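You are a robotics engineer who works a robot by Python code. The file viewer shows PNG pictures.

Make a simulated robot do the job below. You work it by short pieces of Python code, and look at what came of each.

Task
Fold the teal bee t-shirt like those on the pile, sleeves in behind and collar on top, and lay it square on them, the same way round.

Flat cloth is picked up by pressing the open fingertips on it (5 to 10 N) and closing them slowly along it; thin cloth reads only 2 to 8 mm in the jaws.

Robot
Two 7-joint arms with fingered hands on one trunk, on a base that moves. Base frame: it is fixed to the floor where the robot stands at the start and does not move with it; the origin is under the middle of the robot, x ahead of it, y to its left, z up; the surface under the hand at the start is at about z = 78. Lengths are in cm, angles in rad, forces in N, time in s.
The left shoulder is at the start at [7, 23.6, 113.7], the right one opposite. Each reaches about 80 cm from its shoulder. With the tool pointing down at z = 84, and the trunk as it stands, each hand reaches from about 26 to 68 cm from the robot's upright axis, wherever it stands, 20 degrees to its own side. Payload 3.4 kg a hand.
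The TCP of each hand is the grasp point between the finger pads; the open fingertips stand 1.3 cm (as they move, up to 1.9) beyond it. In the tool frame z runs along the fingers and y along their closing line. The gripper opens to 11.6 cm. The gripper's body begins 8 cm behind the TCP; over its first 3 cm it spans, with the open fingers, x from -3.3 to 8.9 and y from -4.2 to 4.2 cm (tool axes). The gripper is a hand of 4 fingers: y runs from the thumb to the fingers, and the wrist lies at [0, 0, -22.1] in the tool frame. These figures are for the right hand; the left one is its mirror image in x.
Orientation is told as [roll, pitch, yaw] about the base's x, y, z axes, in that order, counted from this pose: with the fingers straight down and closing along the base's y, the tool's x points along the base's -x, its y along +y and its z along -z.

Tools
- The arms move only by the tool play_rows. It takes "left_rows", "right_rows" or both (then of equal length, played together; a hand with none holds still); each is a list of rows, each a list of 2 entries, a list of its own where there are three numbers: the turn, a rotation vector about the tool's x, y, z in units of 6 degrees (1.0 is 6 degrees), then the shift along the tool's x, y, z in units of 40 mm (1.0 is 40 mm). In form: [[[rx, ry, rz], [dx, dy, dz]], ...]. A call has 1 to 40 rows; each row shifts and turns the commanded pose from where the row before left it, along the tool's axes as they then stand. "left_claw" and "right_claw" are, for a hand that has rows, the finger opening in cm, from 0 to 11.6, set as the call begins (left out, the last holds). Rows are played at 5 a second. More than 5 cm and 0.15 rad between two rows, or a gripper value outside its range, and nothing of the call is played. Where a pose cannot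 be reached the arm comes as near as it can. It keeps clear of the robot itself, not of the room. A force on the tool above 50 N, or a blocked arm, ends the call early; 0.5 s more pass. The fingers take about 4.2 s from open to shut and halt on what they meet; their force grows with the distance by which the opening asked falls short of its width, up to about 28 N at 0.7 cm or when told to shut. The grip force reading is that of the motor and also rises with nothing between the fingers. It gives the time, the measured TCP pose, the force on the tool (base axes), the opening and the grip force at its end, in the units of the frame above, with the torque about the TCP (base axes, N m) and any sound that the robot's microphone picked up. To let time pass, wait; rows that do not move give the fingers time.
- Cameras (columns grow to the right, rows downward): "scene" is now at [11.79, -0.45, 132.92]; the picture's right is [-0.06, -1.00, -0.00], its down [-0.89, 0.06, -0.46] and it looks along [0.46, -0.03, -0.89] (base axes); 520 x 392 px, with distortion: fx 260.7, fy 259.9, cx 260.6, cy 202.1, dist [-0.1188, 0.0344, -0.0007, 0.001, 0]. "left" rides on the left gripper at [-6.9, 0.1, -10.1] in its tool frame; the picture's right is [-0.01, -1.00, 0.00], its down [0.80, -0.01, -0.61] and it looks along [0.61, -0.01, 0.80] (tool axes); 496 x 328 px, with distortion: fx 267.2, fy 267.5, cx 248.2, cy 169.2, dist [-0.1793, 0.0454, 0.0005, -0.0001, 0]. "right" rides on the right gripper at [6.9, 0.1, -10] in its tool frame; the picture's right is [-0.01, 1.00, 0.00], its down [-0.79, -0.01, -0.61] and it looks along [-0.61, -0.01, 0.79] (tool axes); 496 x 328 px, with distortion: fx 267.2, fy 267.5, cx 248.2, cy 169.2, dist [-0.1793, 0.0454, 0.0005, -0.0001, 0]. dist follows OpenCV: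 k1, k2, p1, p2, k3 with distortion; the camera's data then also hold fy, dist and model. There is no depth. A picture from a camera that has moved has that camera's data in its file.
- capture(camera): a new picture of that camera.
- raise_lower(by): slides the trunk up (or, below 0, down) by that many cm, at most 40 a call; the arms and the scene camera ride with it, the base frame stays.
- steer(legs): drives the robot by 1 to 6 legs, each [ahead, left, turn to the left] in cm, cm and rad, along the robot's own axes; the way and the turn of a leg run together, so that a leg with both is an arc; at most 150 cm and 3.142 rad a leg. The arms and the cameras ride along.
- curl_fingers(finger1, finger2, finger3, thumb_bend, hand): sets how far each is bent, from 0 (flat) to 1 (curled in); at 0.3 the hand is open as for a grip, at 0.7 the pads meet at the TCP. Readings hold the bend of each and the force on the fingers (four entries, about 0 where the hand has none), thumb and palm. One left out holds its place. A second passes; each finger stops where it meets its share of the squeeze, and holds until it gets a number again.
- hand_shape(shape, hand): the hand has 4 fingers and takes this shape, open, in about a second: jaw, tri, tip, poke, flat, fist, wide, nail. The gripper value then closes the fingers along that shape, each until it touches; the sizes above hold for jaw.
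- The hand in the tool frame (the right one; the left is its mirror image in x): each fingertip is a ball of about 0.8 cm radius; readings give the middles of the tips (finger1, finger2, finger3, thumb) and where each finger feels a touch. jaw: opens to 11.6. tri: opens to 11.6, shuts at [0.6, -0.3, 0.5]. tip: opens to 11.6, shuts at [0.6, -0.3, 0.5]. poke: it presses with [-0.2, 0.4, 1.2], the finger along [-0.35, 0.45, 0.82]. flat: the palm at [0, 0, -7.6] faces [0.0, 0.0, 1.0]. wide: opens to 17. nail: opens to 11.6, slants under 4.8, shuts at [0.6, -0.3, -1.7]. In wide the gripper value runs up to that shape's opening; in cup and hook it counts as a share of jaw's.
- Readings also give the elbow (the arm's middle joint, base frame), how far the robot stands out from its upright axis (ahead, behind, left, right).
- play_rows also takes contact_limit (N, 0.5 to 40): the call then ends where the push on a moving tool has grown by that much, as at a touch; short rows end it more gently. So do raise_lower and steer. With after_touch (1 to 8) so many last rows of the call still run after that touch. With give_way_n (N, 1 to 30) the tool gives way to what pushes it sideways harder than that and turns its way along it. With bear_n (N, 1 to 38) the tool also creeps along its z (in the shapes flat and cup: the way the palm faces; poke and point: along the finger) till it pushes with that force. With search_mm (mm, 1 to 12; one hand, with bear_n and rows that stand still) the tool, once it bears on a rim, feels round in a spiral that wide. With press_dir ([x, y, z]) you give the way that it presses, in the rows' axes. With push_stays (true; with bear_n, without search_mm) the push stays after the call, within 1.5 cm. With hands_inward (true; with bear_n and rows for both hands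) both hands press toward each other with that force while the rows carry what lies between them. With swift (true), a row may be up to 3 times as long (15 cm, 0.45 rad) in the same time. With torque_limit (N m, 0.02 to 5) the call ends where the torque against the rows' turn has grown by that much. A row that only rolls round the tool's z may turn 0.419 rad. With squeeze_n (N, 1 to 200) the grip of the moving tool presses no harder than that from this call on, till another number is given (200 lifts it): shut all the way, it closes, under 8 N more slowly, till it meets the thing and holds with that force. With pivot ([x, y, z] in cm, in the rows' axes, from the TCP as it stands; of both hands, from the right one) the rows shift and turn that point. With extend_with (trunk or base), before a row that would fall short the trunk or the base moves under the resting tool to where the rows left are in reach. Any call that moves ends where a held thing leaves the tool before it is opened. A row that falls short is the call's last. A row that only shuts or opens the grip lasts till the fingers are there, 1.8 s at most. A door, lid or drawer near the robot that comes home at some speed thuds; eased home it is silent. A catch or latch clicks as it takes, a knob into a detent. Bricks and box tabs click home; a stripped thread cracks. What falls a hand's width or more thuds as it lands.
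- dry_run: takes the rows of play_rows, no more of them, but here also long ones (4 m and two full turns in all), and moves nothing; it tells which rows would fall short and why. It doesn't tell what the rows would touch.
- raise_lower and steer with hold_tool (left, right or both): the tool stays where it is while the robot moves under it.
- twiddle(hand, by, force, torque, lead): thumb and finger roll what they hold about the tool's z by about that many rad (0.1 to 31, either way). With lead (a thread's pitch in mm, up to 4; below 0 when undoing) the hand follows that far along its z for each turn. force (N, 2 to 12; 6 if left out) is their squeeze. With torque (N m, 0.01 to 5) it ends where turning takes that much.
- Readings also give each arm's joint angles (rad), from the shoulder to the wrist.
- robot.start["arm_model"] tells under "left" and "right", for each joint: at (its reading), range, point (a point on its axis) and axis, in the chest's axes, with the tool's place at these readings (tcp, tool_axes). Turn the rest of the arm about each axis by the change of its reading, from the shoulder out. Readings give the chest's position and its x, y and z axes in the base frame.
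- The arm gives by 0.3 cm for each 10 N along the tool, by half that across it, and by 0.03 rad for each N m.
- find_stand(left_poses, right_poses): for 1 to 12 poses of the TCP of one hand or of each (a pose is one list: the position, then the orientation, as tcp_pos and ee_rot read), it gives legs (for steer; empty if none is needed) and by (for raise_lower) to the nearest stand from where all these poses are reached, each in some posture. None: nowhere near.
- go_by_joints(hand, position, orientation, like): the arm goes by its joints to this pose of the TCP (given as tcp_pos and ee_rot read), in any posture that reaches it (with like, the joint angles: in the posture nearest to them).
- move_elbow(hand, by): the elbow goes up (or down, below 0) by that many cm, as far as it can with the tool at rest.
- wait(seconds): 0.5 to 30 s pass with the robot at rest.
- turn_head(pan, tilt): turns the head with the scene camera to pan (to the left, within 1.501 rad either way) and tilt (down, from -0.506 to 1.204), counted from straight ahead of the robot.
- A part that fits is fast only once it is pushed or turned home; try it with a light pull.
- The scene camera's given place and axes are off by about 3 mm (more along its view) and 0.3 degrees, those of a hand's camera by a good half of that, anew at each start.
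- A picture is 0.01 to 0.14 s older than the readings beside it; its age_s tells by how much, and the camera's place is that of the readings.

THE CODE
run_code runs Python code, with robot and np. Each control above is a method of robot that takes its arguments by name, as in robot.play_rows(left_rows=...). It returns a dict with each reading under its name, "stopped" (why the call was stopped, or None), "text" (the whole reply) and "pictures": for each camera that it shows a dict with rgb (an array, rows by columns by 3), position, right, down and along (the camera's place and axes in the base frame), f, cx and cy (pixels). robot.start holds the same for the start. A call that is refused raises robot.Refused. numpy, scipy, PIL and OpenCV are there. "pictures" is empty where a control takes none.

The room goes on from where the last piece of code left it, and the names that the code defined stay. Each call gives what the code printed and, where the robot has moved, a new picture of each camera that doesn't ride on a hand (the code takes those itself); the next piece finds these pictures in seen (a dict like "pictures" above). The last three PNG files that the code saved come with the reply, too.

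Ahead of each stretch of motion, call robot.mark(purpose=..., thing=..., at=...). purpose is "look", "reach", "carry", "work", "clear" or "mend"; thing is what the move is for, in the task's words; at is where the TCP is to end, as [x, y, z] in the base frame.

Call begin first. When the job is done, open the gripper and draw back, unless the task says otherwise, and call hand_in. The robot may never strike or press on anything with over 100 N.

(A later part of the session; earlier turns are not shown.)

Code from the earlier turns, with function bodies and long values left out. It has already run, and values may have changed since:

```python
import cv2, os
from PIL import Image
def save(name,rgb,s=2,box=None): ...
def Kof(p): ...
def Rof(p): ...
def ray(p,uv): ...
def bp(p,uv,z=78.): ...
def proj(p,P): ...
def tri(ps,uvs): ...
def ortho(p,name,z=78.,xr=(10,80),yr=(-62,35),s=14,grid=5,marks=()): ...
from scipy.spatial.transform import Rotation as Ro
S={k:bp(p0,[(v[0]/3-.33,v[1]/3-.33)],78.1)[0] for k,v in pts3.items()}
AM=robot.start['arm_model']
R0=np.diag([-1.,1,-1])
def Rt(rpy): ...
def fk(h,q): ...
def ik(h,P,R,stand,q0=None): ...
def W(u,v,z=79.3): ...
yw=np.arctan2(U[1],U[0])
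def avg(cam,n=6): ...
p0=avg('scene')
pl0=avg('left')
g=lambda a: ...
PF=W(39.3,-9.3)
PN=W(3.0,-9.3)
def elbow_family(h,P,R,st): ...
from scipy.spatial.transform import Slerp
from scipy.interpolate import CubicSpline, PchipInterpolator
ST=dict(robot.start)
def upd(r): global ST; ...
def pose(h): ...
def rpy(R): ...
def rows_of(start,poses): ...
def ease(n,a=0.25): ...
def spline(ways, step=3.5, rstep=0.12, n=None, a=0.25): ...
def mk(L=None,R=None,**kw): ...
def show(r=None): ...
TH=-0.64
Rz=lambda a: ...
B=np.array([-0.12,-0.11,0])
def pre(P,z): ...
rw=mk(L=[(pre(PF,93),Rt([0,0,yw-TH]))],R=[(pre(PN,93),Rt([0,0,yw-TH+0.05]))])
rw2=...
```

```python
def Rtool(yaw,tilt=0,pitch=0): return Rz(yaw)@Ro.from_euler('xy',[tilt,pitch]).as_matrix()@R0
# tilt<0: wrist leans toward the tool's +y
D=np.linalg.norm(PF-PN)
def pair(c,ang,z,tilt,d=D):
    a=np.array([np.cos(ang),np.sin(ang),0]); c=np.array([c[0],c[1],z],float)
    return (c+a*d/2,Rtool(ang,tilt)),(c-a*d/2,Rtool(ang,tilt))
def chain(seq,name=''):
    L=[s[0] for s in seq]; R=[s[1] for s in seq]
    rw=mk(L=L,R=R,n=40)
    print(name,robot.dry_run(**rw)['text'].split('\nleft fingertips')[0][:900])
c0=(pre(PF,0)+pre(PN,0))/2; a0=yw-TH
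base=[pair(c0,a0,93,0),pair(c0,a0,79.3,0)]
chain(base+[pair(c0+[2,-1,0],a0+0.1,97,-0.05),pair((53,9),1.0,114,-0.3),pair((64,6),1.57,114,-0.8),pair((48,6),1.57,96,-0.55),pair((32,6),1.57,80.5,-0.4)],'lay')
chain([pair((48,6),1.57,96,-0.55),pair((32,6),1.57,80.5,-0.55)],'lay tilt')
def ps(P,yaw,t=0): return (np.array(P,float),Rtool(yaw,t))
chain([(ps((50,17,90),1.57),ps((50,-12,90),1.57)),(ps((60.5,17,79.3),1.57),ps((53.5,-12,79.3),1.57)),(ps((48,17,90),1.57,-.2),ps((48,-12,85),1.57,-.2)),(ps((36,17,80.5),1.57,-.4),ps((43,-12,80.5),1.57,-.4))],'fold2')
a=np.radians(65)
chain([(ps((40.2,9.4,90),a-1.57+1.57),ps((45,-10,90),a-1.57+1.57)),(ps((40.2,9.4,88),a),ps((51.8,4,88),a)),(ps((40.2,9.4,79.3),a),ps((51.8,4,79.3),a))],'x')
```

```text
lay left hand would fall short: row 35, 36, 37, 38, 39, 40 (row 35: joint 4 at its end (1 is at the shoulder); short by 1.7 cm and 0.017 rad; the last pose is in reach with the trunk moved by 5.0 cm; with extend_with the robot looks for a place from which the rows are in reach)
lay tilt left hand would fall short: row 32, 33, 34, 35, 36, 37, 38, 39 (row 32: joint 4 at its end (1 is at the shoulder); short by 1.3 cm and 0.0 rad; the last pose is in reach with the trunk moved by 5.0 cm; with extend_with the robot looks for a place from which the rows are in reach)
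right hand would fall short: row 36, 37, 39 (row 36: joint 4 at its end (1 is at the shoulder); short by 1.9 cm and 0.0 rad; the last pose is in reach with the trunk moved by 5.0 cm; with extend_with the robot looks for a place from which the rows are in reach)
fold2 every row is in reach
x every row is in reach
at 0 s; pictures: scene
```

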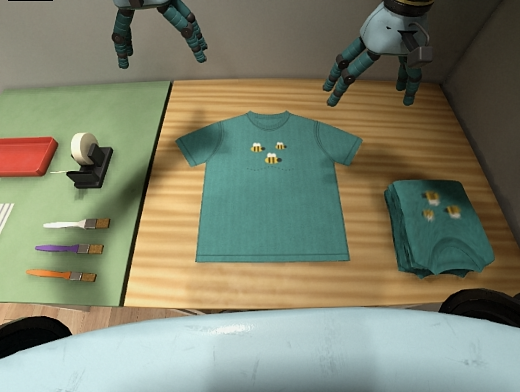

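```python
robot.mark(purpose="reach",thing="teal bee t-shirt",at=[float(v) for v in PF.round(1)])
rw=mk(L=[(pre(PF,91),Rt([0,0,yw-TH]))],R=[(pre(PN,91),Rt([0,0,yw-TH+0.03]))])
r=robot.play_rows(left_claw=5.0,right_claw=5.0,**rw); show(r)
print(r['left_fingertips'],r['right_fingertips'])
if not r['stopped']:
    r=robot.steer(legs=[[0,0,TH]]); show(r); print(r['text'][:300])
    pl=avg('left',3); pr=avg('right',3)
    def draw(p,P,name,s=2):
        im=cv2.resize(p['rgb'],None,fx=s,fy=s,interpolation=cv2.INTER_CUBIC)
        for uv in proj(p,P): 
            if abs(uv).max()<3000: cv2.circle(im,(int(uv[0]*s+s/2),int(uv[1]*s+s/2)),3,(255,0,255),-1)
        Image.fromarray(im).save(name)
    M=[S[k] for k in S]+[W(39.3,-9.3,78.1),W(3,-9.3,78.1)]
    draw(pl,M,'l.png'); draw(pr,M,'r.png')
```

```text
stopped: None t 4.2
left P [60.71, 26.16, 91.08] rot [0.0, 0.002, 0.583] F [-0.9, -0.2, -0.3] w 4.9 g 0.0 
    q [1.735, 0.546, -1.915, 0.997, -1.312, 1.431, -0.578] el [31.6, 35.5, 116.9] ff [0.1, 0.0, 0.0, 0.0, 0.0, 0.0]
right P [30.42, 6.21, 91.07] rot [-0.003, 0.002, 0.609] F [0.8, 0.2, 1.3] w 4.98 g 0.0 
    q [1.777, 0.099, -1.733, 1.929, -1.428, 1.372, 2.761] el [34.0, -23.5, 119.0] ff [0.0, 0.1, 0.1, 0.1, 0.1, 0.0]
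base [-0.12, -0.11, 0.001] chest [0.35, 0.12, 113.8] out [69.0, 26.0, 43.0, 30.0]
[[-1.86, 3.23, 0.49], [1.88, 3.26, 0.46], [1.89, -3.17, 0.5], [-1.87, -3.28, 0.48]] [[1.93, 3.25, 0.5], [-1.92, 3.28, 0.52], [-1.89, -3.37, 0.5], [1.93, -3.28, 0.51]]
stopped: None t 6.2
left P [64.27, -15.47, 91.08] rot [0.002, 0.002, -0.058] F [-0.5, 0.2, -0.5] w 4.9 g 0.0 
    q [1.733, 0.545, -1.915, 0.995, -1.312, 1.433, -0.579] el [46.6, 9.5, 116.9] ff [0.0, 0.1, 0.0, 0.0, 0.0, 0.0]
right P [28.06, -13.3, 91.07] rot [-0.002, 0.002, -0.033] F [0.1, -0.3, 1.2] w 4.98 g 0.1 
    q [1.777, 0.099, -1.733, 1.93, -1.428, 1.372, 2.761] el [13.2, -39.2, 119.0] ff [0.0, 0.1, 0.0, 0.0, 0.0, 0.0]
base [-0.19, 0.19, -0.642] chest [0.33, -0.19, 113.8] out [69.0, 26.0, 43.0, 30.0]
time_s: 6.2
left_tcp_pos: [64.27, -15.47, 91.08]
left_ee_rot: [0.002, 0.002, -0.058]
left_contact_force: [-0.5, 0.2, -0.5]
left_moment: [-0.06, -0.08, -0.01]
left_gripper_width: 4.9
left_grip_force: 0.0
left_shape: jaw
left_bend: [0.53, 0.53, 0.53, 0.53]
left_finger forces: [0.0, 0.1, 0.0, 0.0, 0.0,
at 6 s; pictures: scene, l.png, r.png
```

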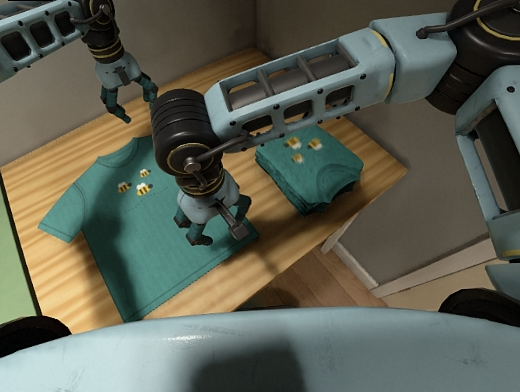

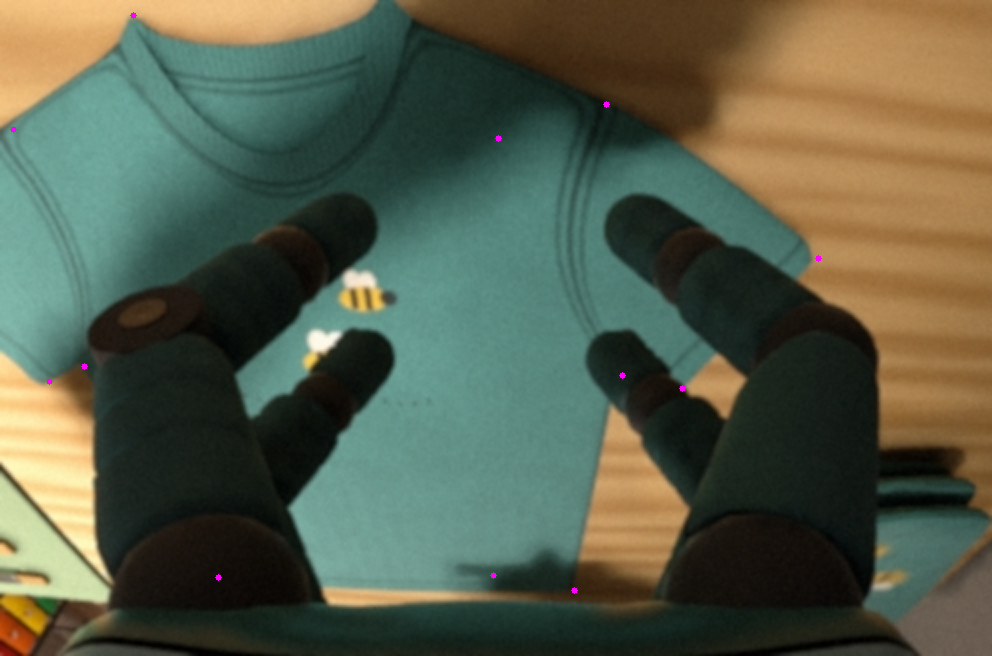

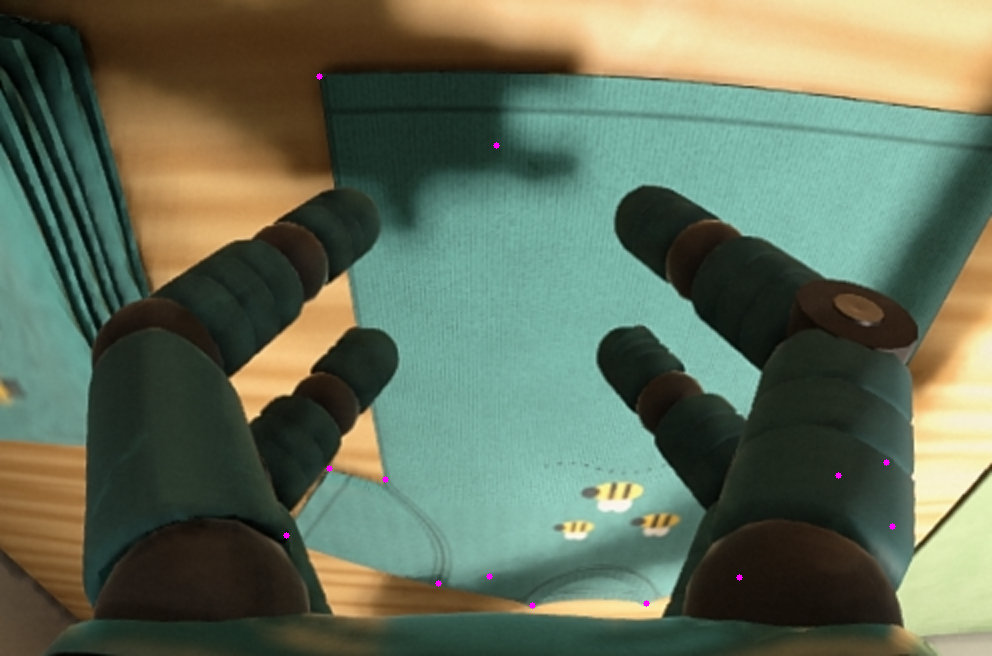

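```python
p1=seen['scene']; pl1=pl; pr1=pr
Z=lambda n:[[[0,0,0],[0,0,0]] for i in range(n)]
def at(P,z): Q=np.array(P,float); Q[2]=z; return Q
rw=mk(L=[(at(PF,79.9),Rt([0,0,yw]))],R=[(at(PN,79.9),Rt([0,0,yw+0.02]))],n=6,a=0.4)
r=robot.play_rows(**rw); show(r)
r=robot.play_rows(left_rows=Z(5),right_rows=Z(5),bear_n=7); show(r)
```

```text
stopped: None t 7.8
left P [64.49, -15.44, 79.86] rot [0.0, 0.004, -0.058] F [-0.8, 0.1, 0.8] w 4.9 g 0.0 
    q [1.511, 0.471, -1.929, 0.853, -1.351, 1.246, -0.632] el [46.2, 7.5, 111.3] ff [0.0, 0.0, 0.0, 0.0, 0.1, 0.1]
right P [28.19, -13.27, 79.89] rot [0.002, 0.002, -0.04] F [-1.2, -0.2, 0.7] w 4.98 g 0.0 
    q [1.595, 0.033, -1.953, 1.843, -1.655, 1.196, 2.791] el [14.5, -38.1, 113.4] ff [0.0, 0.0, 0.0, 0.0, 0.1, 0.0]
base [-0.19, 0.19, -0.642] chest [0.37, -0.13, 113.8] out [69.0, 26.0, 41.0, 30.0]
stopped: None t 9.0
left P [64.43, -15.43, 79.49] rot [0.0, 0.002, -0.058] F [0.2, 0.1, 5.6] w 4.94 g 0.0 
    q [1.501, 0.466, -1.929, 0.843, -1.353, 1.241, -0.635] el [46.1, 7.4, 111.0] ff [0.1, 0.1, 0.0, 0.0, 0.0, 0.1]
right P [28.18, -13.28, 79.49] rot [0.002, 0.0, -0.042] F [-1.1, -0.7, 4.5] w 4.98 g 0.1 
    q [1.588, 0.031, -1.96, 1.836, -1.662, 1.19, 2.791] el [14.5, -38.1, 113.2] ff [0.0, 0.0, 0.0, 0.0, 0.1, 0.0]
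base [-0.19, 0.19, -0.642] chest [0.29, -0.08, 113.81] out [69.0, 26.0, 40.0, 30.0]
at 9 s; pictures: scene
```

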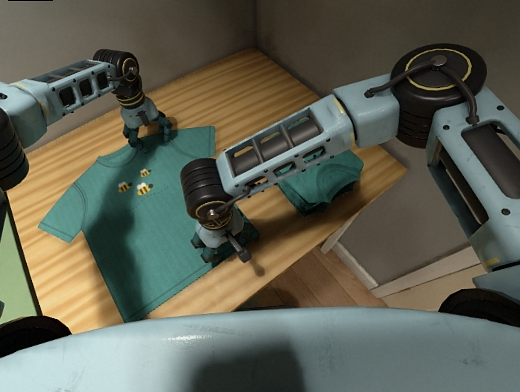

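```python
r=robot.play_rows(left_rows=Z(11),right_rows=Z(11),left_claw=0,right_claw=0,bear_n=7); show(r)
print(r['left_fingertips'],r['right_fingertips'])
def hands(n=2):
    global pl,pr
    pl=avg('left',n); pr=avg('right',n); save('l.png',pl['rgb']); save('r.png',pr['rgb'])
hands()
```

```text
stopped: None t 13.9
left P [64.38, -15.45, 79.49] rot [0.0, 0.0, -0.059] F [-1.0, 0.6, 7.4] w 0.0 g 27.6 
    q [1.499, 0.463, -1.929, 0.841, -1.354, 1.239, -0.635] el [46.1, 7.3, 111.0] ff [0.1, 0.1, 0.0, 0.1, 0.0, 0.0]
right P [28.19, -13.26, 79.52] rot [0.002, 0.0, -0.04] F [0.3, -0.5, 7.4] w 0.08 g 28.3 
    q [1.587, 0.031, -1.96, 1.834, -1.662, 1.19, 2.787] el [14.5, -38.1, 113.2] ff [0.0, 0.0, 0.0, 0.1, 0.0, 0.0]
base [-0.18, 0.19, -0.642] chest [0.21, -0.06, 113.81] out [69.0, 26.0, 40.0, 30.0]
[[-1.93, 1.26, 0.44], [1.9, 0.28, 0.39], [1.91, -1.42, 0.34], [-1.79, -0.39, 0.44]] [[1.84, 0.9, 0.42], [-1.86, 0.33, 0.46], [-1.92, -1.26, 0.38], [1.82, -0.77, 0.47]]
at 14 s; pictures: scene, l.png, r.png
```

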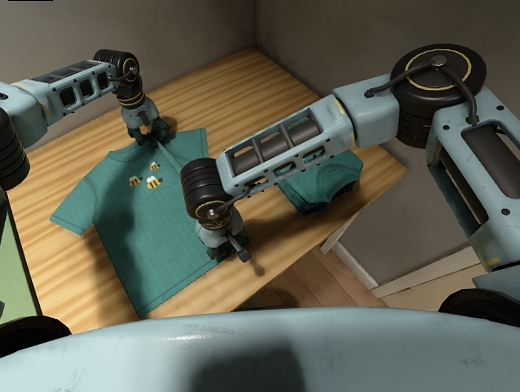

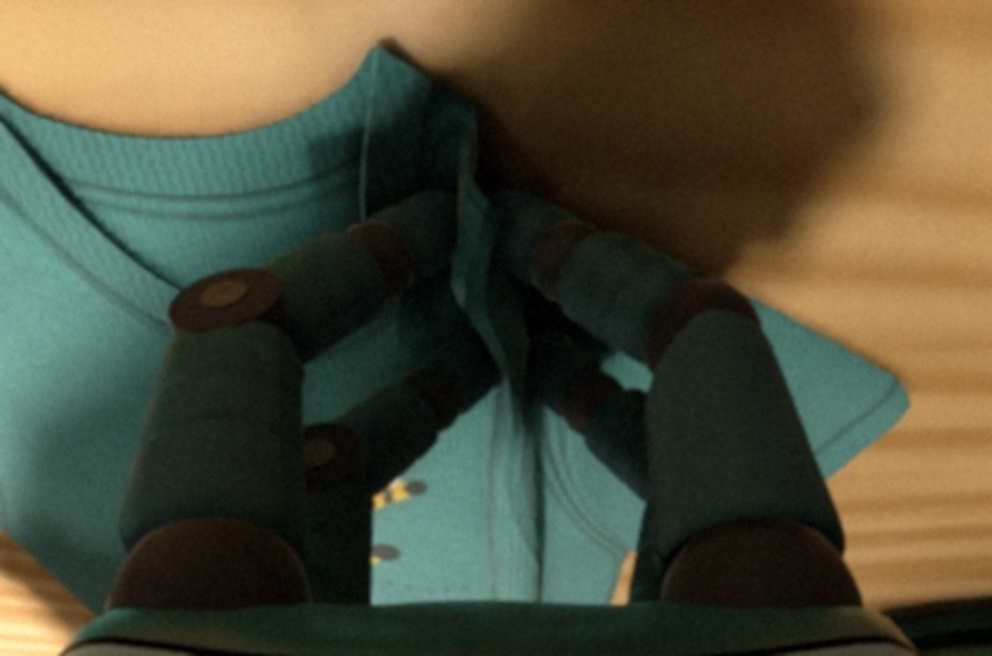

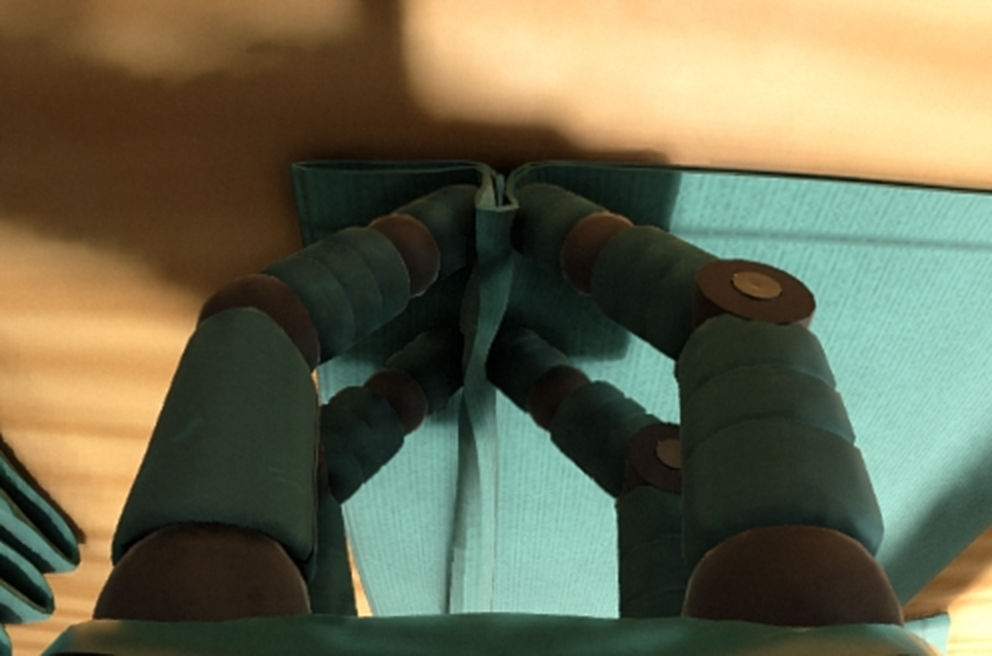

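```python
def stand():
    x,y,t=ST['robot x, y, heading']; return np.array([x,y,0.]),t
def relpair(c,ang,z,tilt,d):
    b,t=stand(); cw=b+Rz(t)@np.array([c[0],c[1],0]); return pair(cw,ang+t,z,tilt,d)
def mkp(seq,**kw): return mk(L=[s[0] for s in seq],R=[s[1] for s in seq],**kw)
def dry(rw): 
    t=robot.dry_run(**rw)['text']; t='\n'.join(l for l in t.split('\n') if 'fingertips' not in l); print(len(list(rw.values())[0]),'rows:',t[:900]); return t.startswith('every row')
Pl,Pr=pose('left')[0],pose('right')[0]; D=np.linalg.norm(Pl-Pr)
cw=(Pl+Pr)/2; aw=np.arctan2(*(Pl-Pr)[[1,0]]); print(D,cw,aw)
seq=[pair(cw+[0,0.5,0],aw,92,0,D+0.2)]
robot.mark(purpose="work",thing="teal bee t-shirt",at=[float(v) for v in seq[0][0][0].round(1)])
rw=mkp(seq,step=2.0)
if dry(rw):
    r=robot.play_rows(**rw); show(r); hands()
```

```text
36.25621463970005 [ 46.285 -14.355  79.505] -0.06044024987455179
9 rows: every row is in reach
stopped: None t 16.4
left P [64.52, -14.92, 91.73] rot [0.0, 0.002, -0.058] F [-0.6, 0.3, -0.8] w 0.0 g 28.4 
    q [1.728, 0.565, -1.876, 1.004, -1.34, 1.457, -0.581] el [46.7, 10.0, 116.8] ff [0.0, 0.1, 0.0, 0.1, 0.0, 0.0]
right P [28.11, -12.78, 91.79] rot [0.002, 0.0, -0.058] F [0.0, -0.1, 0.1] w 0.08 g 27.9 
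    q [1.773, 0.094, -1.707, 1.927, -1.422, 1.391, 2.791] el [13.3, -39.1, 119.0] ff [0.0, 0.0, 0.1, 0.0, 0.0, 0.0]
base [-0.19, 0.19, -0.642] chest [0.37, -0.12, 113.8] out [69.0, 26.0, 43.0, 30.0]
at 17 s; pictures: scene, l.png, r.png
```

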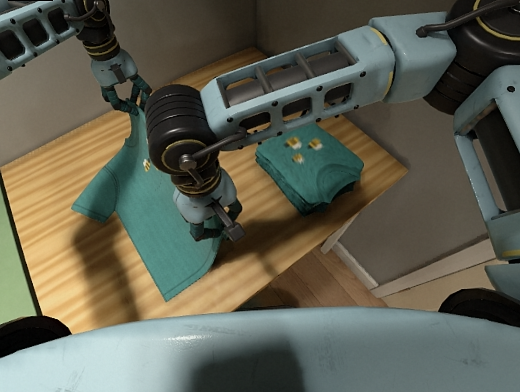

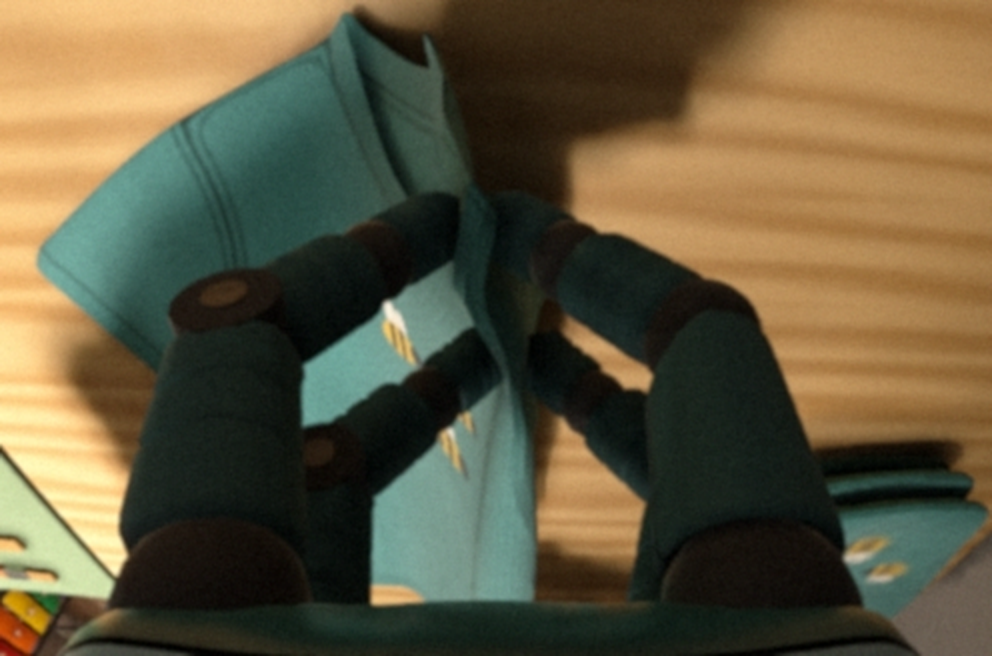

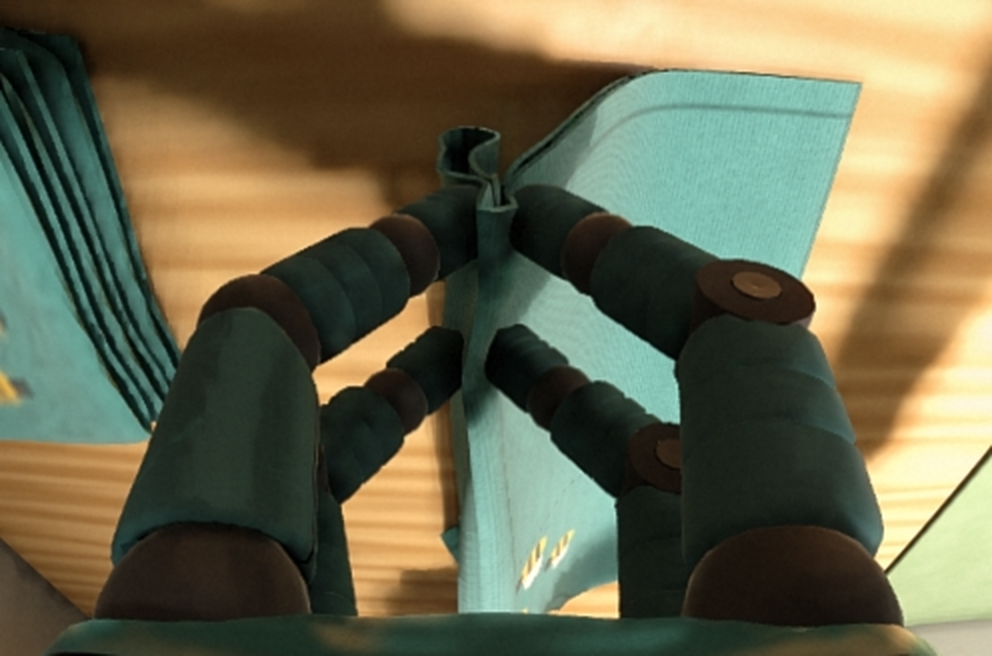

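```python
Dh=D+0.3
b,t=stand(); cr=Rz(-t)@(cw-b); ar=aw-t; print(cr,ar)
seq=[relpair(cr+[3,-1,0],ar+0.1,103,-0.08,Dh),relpair((54,11),1.0,113,-0.35,Dh),relpair((68,6),np.pi/2,114.5,-0.75,Dh)]
rw=mkp(seq,step=2.8,rstep=0.1)
# keep the hands a fixed distance apart on the way
def fixd(seq,d,**kw):
    ways={'left':[pose('left')]+[s[0] for s in seq],'right':[pose('right')]+[s[1] for s in seq]}
    sp=spline(ways,**kw); L=[];R=[]
    for (a,Ra),(c,Rc) in zip(sp['left'],sp['right']):
        m=(a+c)/2; e=(a-c)/np.linalg.norm(a-c); L.append((m+e*d/2,Ra)); R.append((m-e*d/2,Rc))
    return {'left_rows':rows_of(pose('left'),L),'right_rows':rows_of(pose('right'),R)}
rw=fixd(seq,Dh,step=2.8,rstep=0.1)
if dry(rw):
    robot.mark(purpose="work",thing="teal bee t-shirt",at=[71.0,12.0,114.5])
    r=robot.play_rows(**rw); show(r)
    if not r['stopped']:
        r=robot.steer(legs=[[0,0,0.47]]); show(r); hands()
```

```text
[45.93133979 16.18007032 79.505     ] 0.5815597501254482
25 rows: every row is in reach
stopped: None t 22.2
left P [68.74, -21.14, 114.55] rot [-0.756, -0.002, 0.925] F [-1.3, -1.0, 1.7] w 0.0 g 28.1 
    q [2.124, 0.721, -1.861, 1.381, -1.651, 1.122, 0.696] el [44.9, 15.9, 124.9] ff [0.1, 0.0, 0.0, 0.0, 0.1, 0.0]
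right P [46.82, -50.32, 114.71] rot [-0.75, 0.005, 0.922] F [0.0, 0.5, -1.6] w 0.08 g 28.2 
    q [2.018, 0.443, -1.698, 1.292, -1.782, 1.257, 0.902] el [4.8, -44.5, 124.7] ff [0.0, 0.1, 0.2, 0.1, 0.0, 0.1]
base [-0.19, 0.19, -0.642] chest [0.35, -0.19, 113.86] out [70.0, 26.0, 47.0, 40.0]
stopped: None t 24.4
left P [70.76, 12.56, 114.54] rot [-0.756, -0.002, 1.4] F [-0.5, -1.7, 1.6] w 0.0 g 27.9 
    q [2.124, 0.723, -1.861, 1.382, -1.651, 1.122, 0.696] el [32.6, 34.7, 124.9] ff [0.0, 0.0, 0.1, 0.0, 0.1, 0.1]
right P [64.66, -23.42, 114.73] rot [-0.754, 0.005, 1.403] F [0.1, 0.9, -1.0] w 0.08 g 28.2 
    q [2.018, 0.449, -1.696, 1.297, -1.784, 1.251, 0.899] el [24.6, -37.5, 124.7] ff [0.0, 0.0, 0.0, 0.0, 0.0, 0.1]
base [0.22, 0.24, -0.168] chest [0.41, -0.09, 113.86] out [70.0, 26.0, 47.0, 40.0]
at 26 s; pictures: scene, l.png, r.png
```

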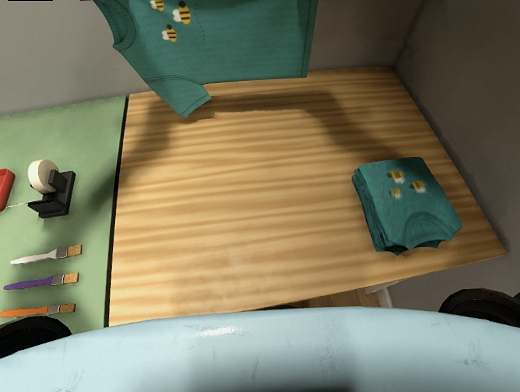

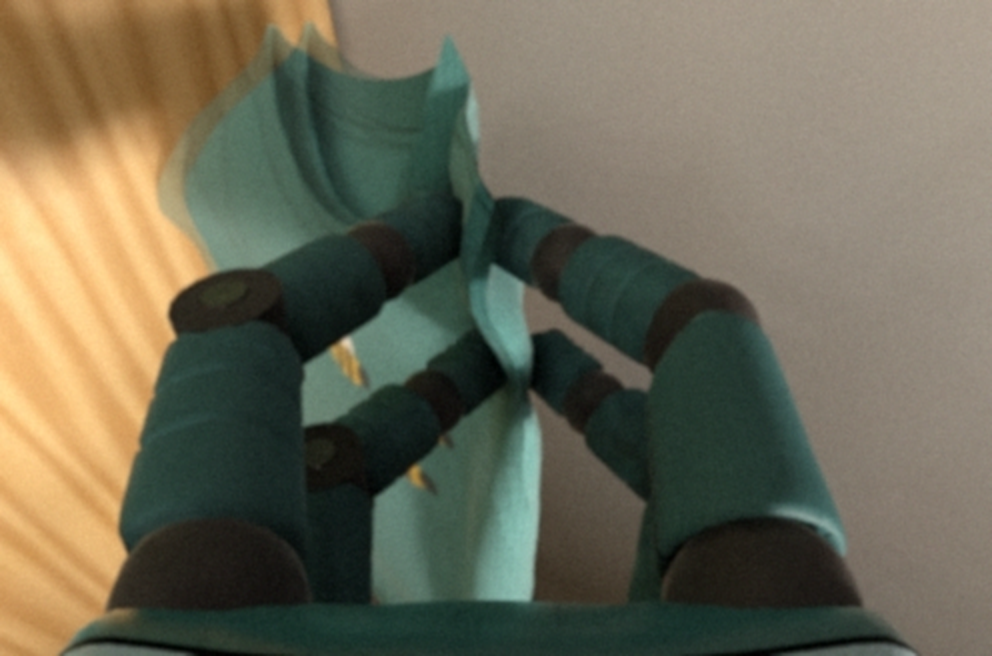

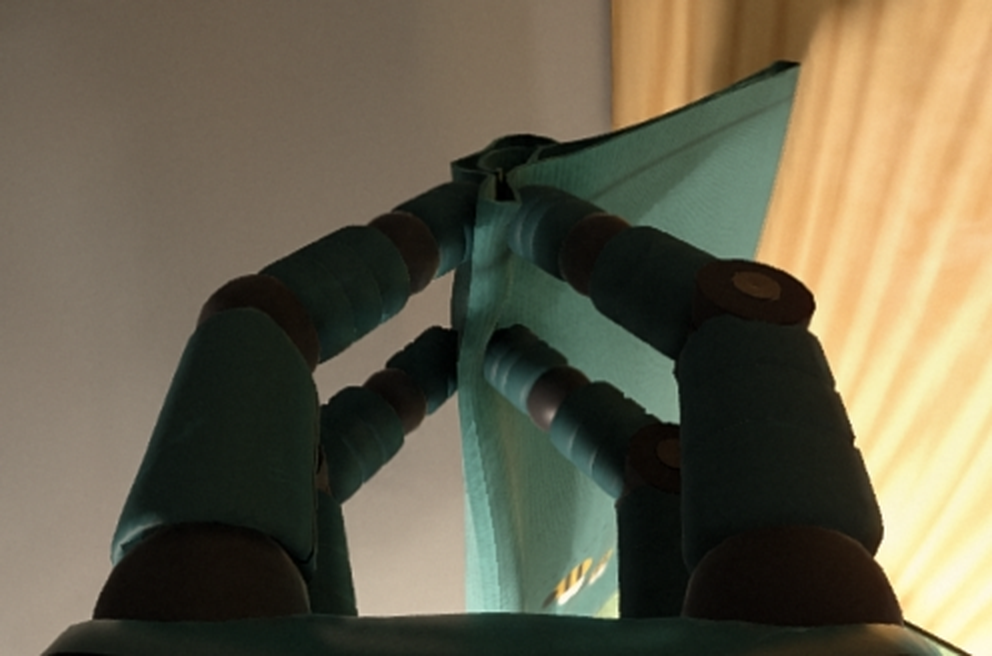

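```python
p2=avg('scene',3); save('s.png',p2['rgb'],3); hands(1)
def layseq(xe,ze,te):
    x0,z0=68,114.5
    return [relpair((x0+(xe-x0)*f,6),np.pi/2,z0+(ze-z0)*f,tl,Dh) for f,tl in((0.35,-0.62),(0.7,-0.42),(1,te))]
for xe,te in((33,-0.28),(33,-0.35),(32.5,-0.25)):
    dry(fixd(layseq(xe,80.6,te),Dh,step=2.2))
print(layseq(33,80.6,-0.28)[-1])
```

```text
29 rows: every row is in reach
29 rows: left hand would fall short: row 25, 26, 28 (row 25: joint 4 at its end (1 is at the shoulder); short by 1.5 cm and 0.0 rad; the last pose is in reach with the trunk moved by 5.0 cm; with extend_with the robot looks for a place from which the rows are in reach)
29 rows: every row is in reach
((array([36.81496107, 18.65834193, 80.6       ]), array([[-0.16721084, -0.94752489,  0.27246488],
       [-0.98592116,  0.16069889, -0.04620966],
       [ 0.        , -0.27635565, -0.96105544]])), (array([ 30.70236562, -17.38320362,  80.6       ]), array([[-0.16721084, -0.94752489,  0.27246488],
       [-0.98592116,  0.16069889, -0.04620966],
       [ 0.        , -0.27635565, -0.96105544]])))
at 29 s; pictures: scene, s.png, l.png, r.png
```

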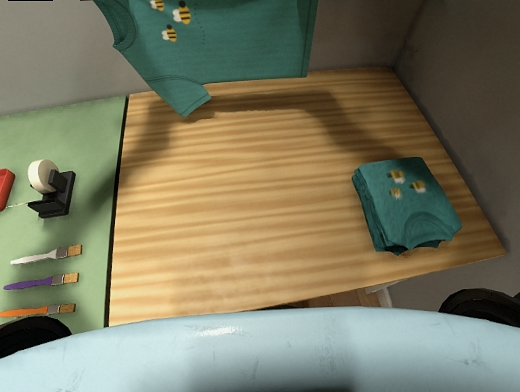

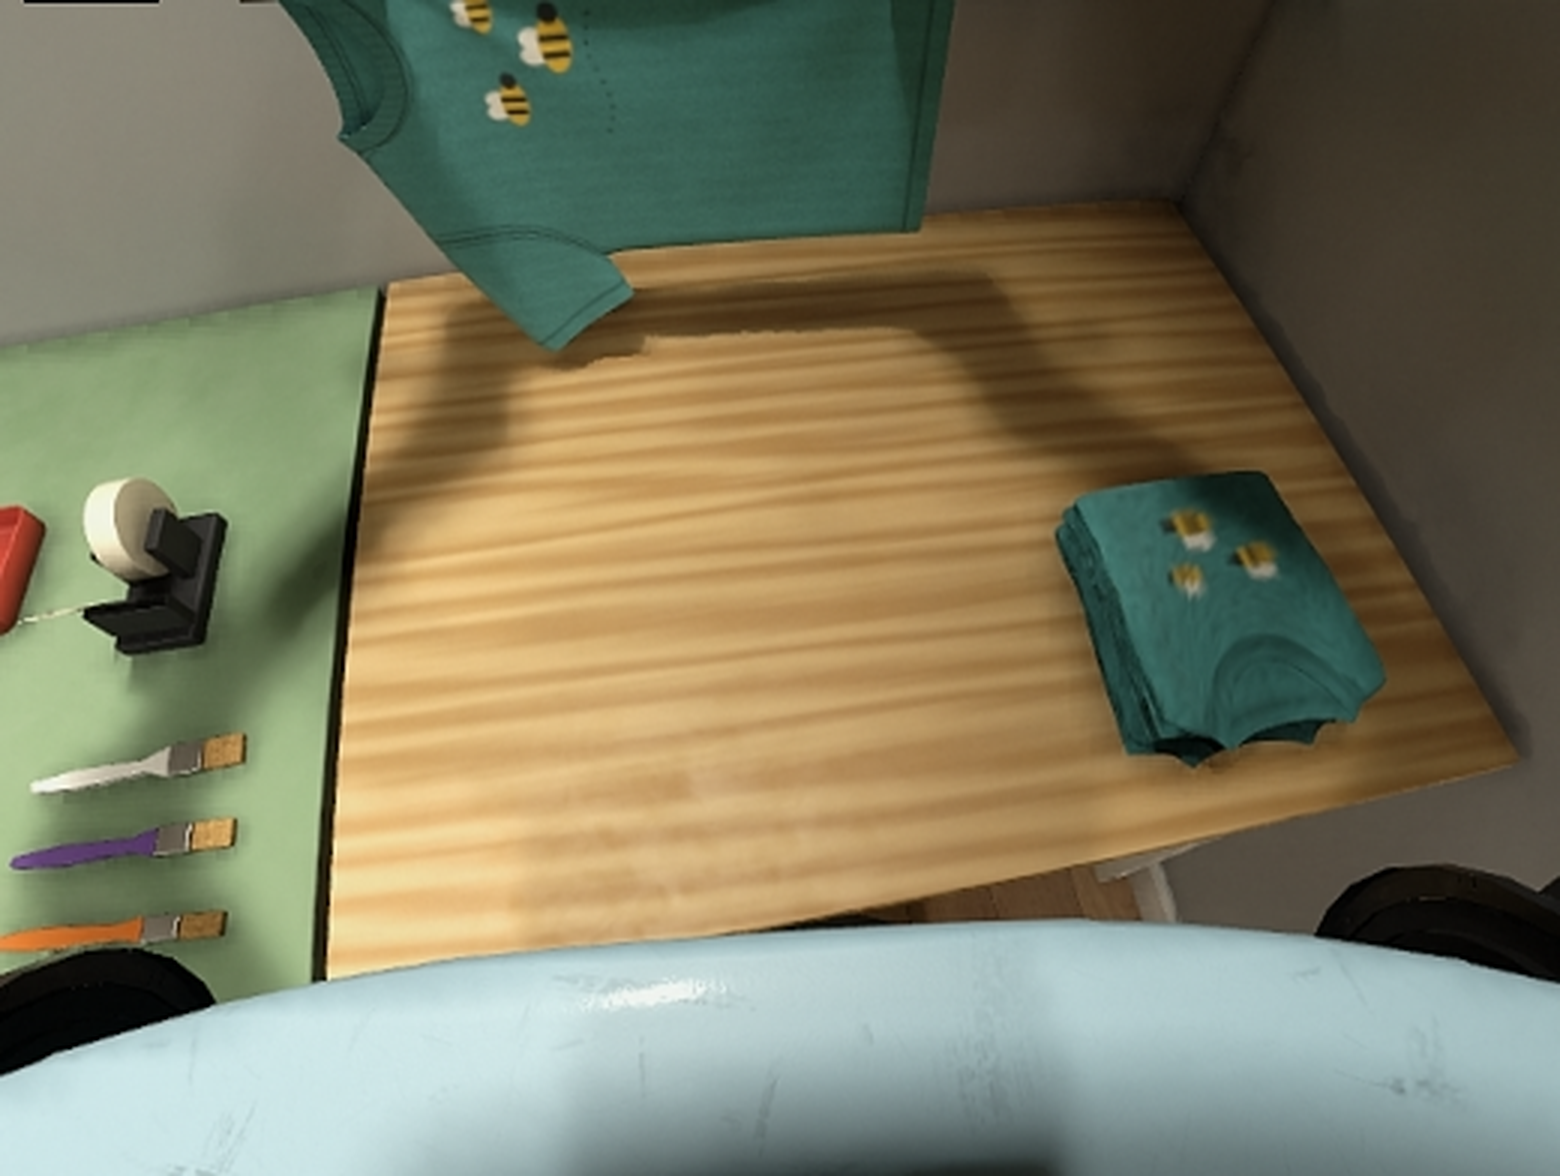

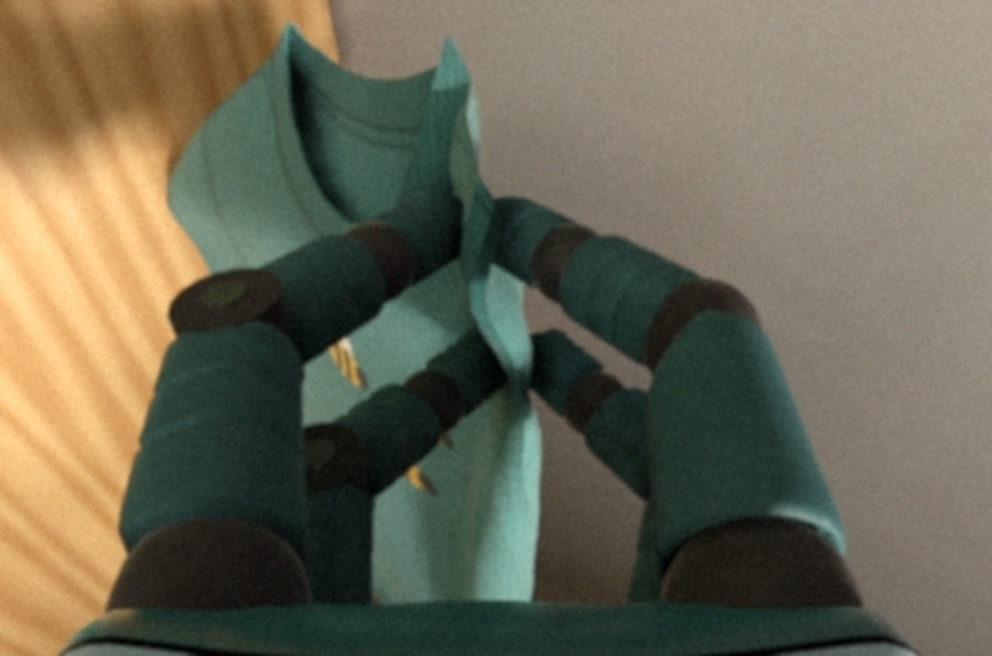

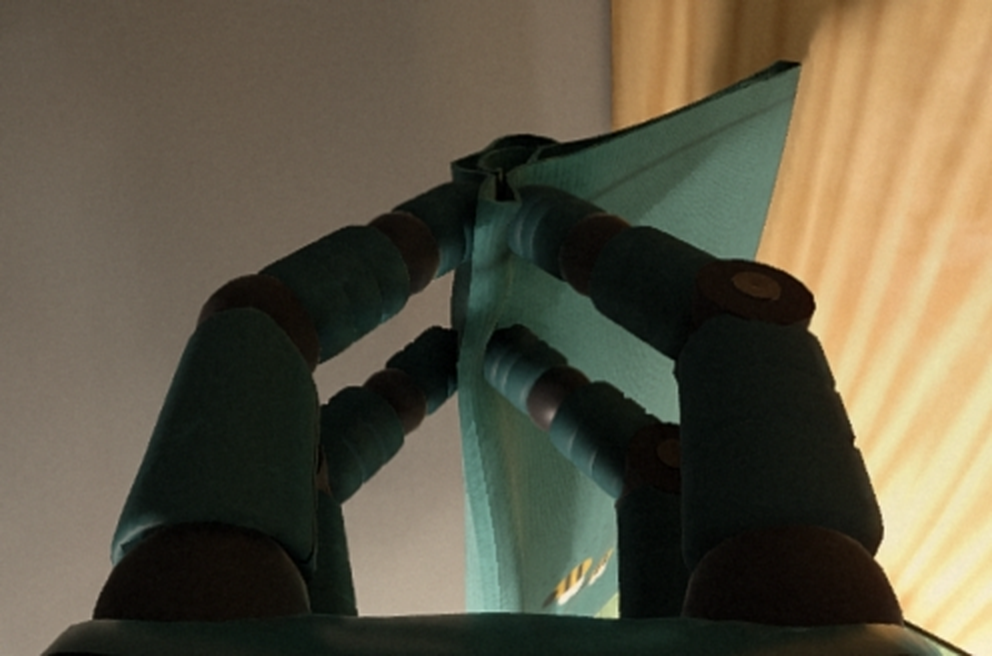

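```python
seq=[relpair((66.8,6),np.pi/2,112.2,-0.74,Dh),relpair((55,6),np.pi/2,101.2,-0.62,Dh),relpair((43.5,6),np.pi/2,90.3,-0.42,Dh),relpair((33,6),np.pi/2,80.5,-0.28,Dh)]
rw=fixd(seq,Dh,step=2.2,a=0.15)
if dry(rw):
    robot.mark(purpose="work",thing="teal bee t-shirt",at=[float(v) for v in seq[-1][0][0].round(1)])
    r=robot.play_rows(**rw); show(r); hands()
    p3=avg('scene',3); ortho(p3,'o.png')
```

```text
29 rows: every row is in reach
stopped: None t 35.4
left P [37.0, 18.7, 80.38] rot [-0.278, 0.002, 1.402] F [-0.3, -1.3, 0.9] w 0.0 g 27.9 
    q [1.59, 1.391, -2.143, 2.512, -2.314, 1.161, 1.292] el [22.4, 47.0, 112.4] ff [0.0, 0.0, 0.0, 0.0, 0.0, 0.0]
right P [30.73, -17.32, 80.49] rot [-0.276, -0.002, 1.4] F [0.1, 0.4, 0.2] w 0.11 g 28.0 
    q [1.602, 0.745, -2.096, 2.417, -2.234, 1.281, 1.826] el [21.7, -44.6, 113.1] ff [0.0, 0.1, 0.1, 0.0, 0.1, 0.0]
base [0.22, 0.24, -0.168] chest [0.24, 0.02, 113.84] out [38.0, 26.0, 57.0, 48.0]
at 35 s; pictures: scene, l.png, r.png, o.png
```

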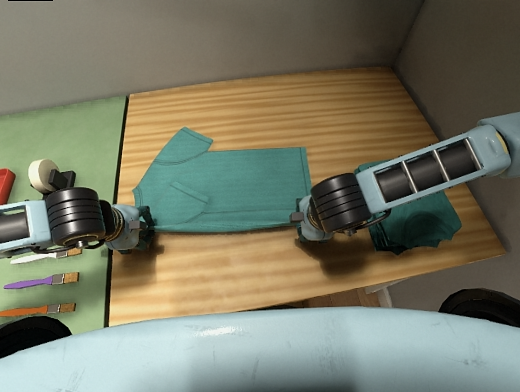

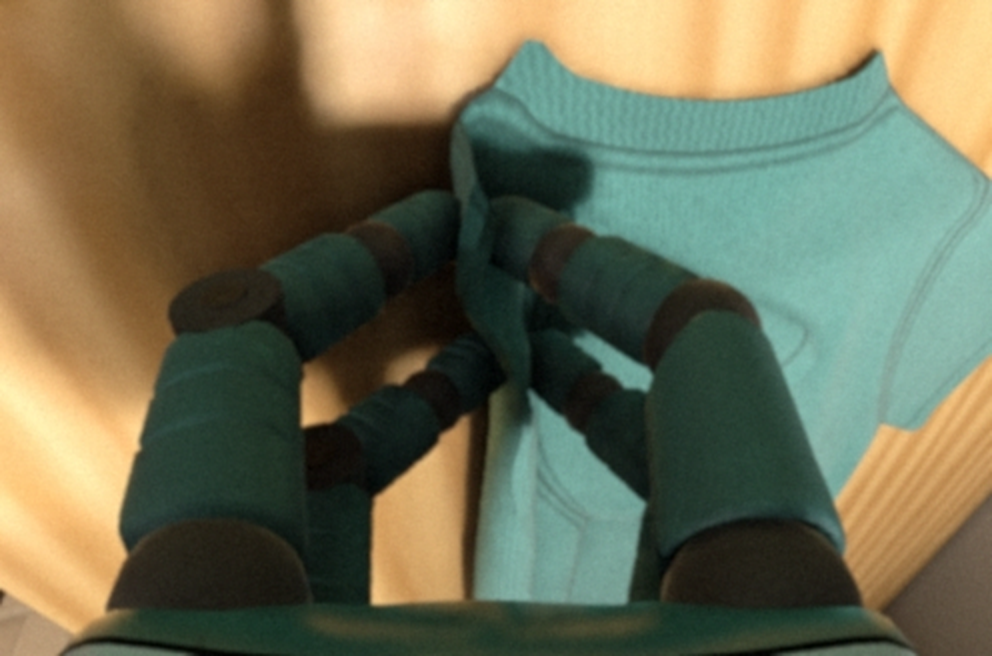

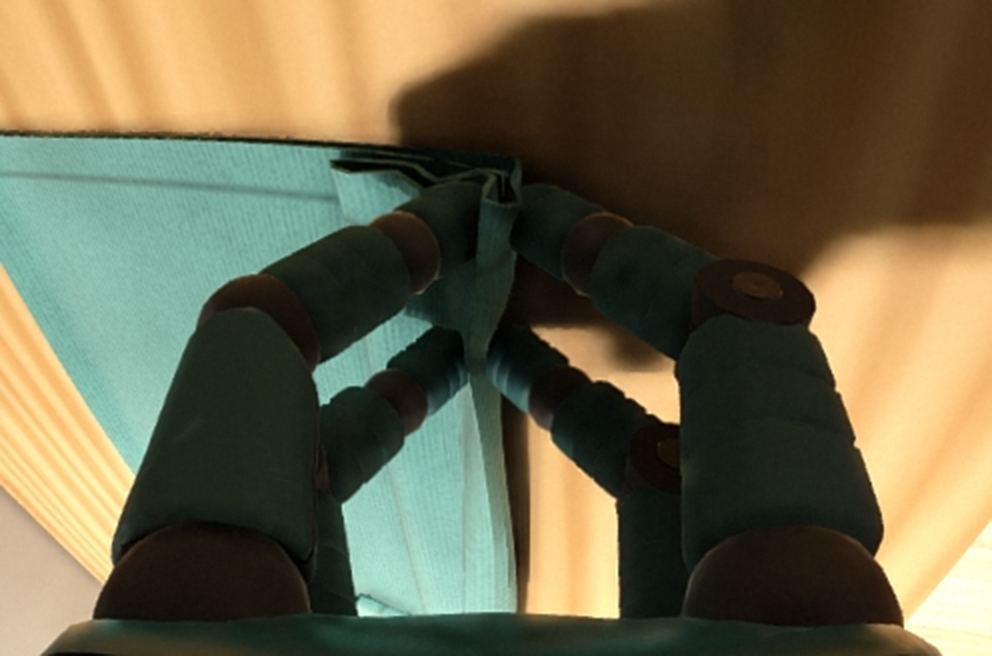

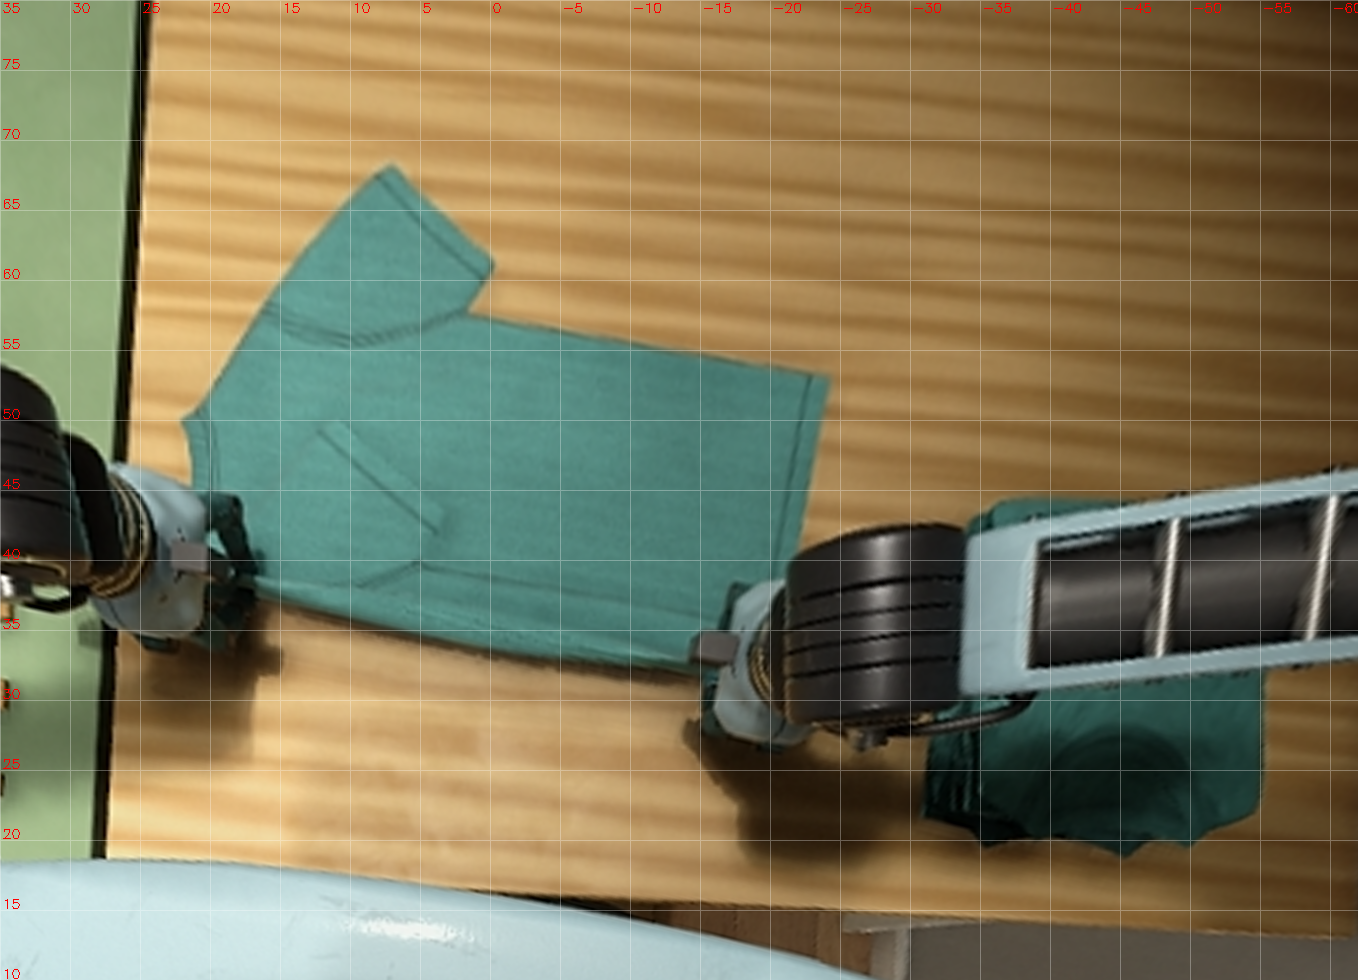

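```python
robot.mark(purpose="clear",thing="teal bee t-shirt",at=ST['left_tcp_pos'])
r=robot.play_rows(left_rows=Z(7),right_rows=Z(7),left_claw=4.0,right_claw=4.0); show(r); hands(1)
```

```text
stopped: None t 37.7
left P [37.0, 18.71, 80.39] rot [-0.278, 0.002, 1.402] F [-0.3, -0.8, 0.6] w 4.03 g 0.0 
    q [1.592, 1.391, -2.143, 2.512, -2.313, 1.161, 1.292] el [22.4, 47.0, 112.4] ff [0.0, 0.0, 0.0, 0.0, 0.0, 0.1]
right P [30.72, -17.27, 80.46] rot [-0.283, -0.002, 1.4] F [0.6, -0.2, 0.0] w 4.18 g 0.1 
    q [1.599, 0.742, -2.098, 2.419, -2.248, 1.286, 1.834] el [21.8, -44.5, 113.0] ff [0.0, 0.0, 0.1, 0.1, 0.0, 0.1]
base [0.22, 0.24, -0.168] chest [0.23, 0.02, 113.84] out [38.0, 26.0, 57.0, 47.0]
at 38 s; pictures: scene, l.png, r.png
```

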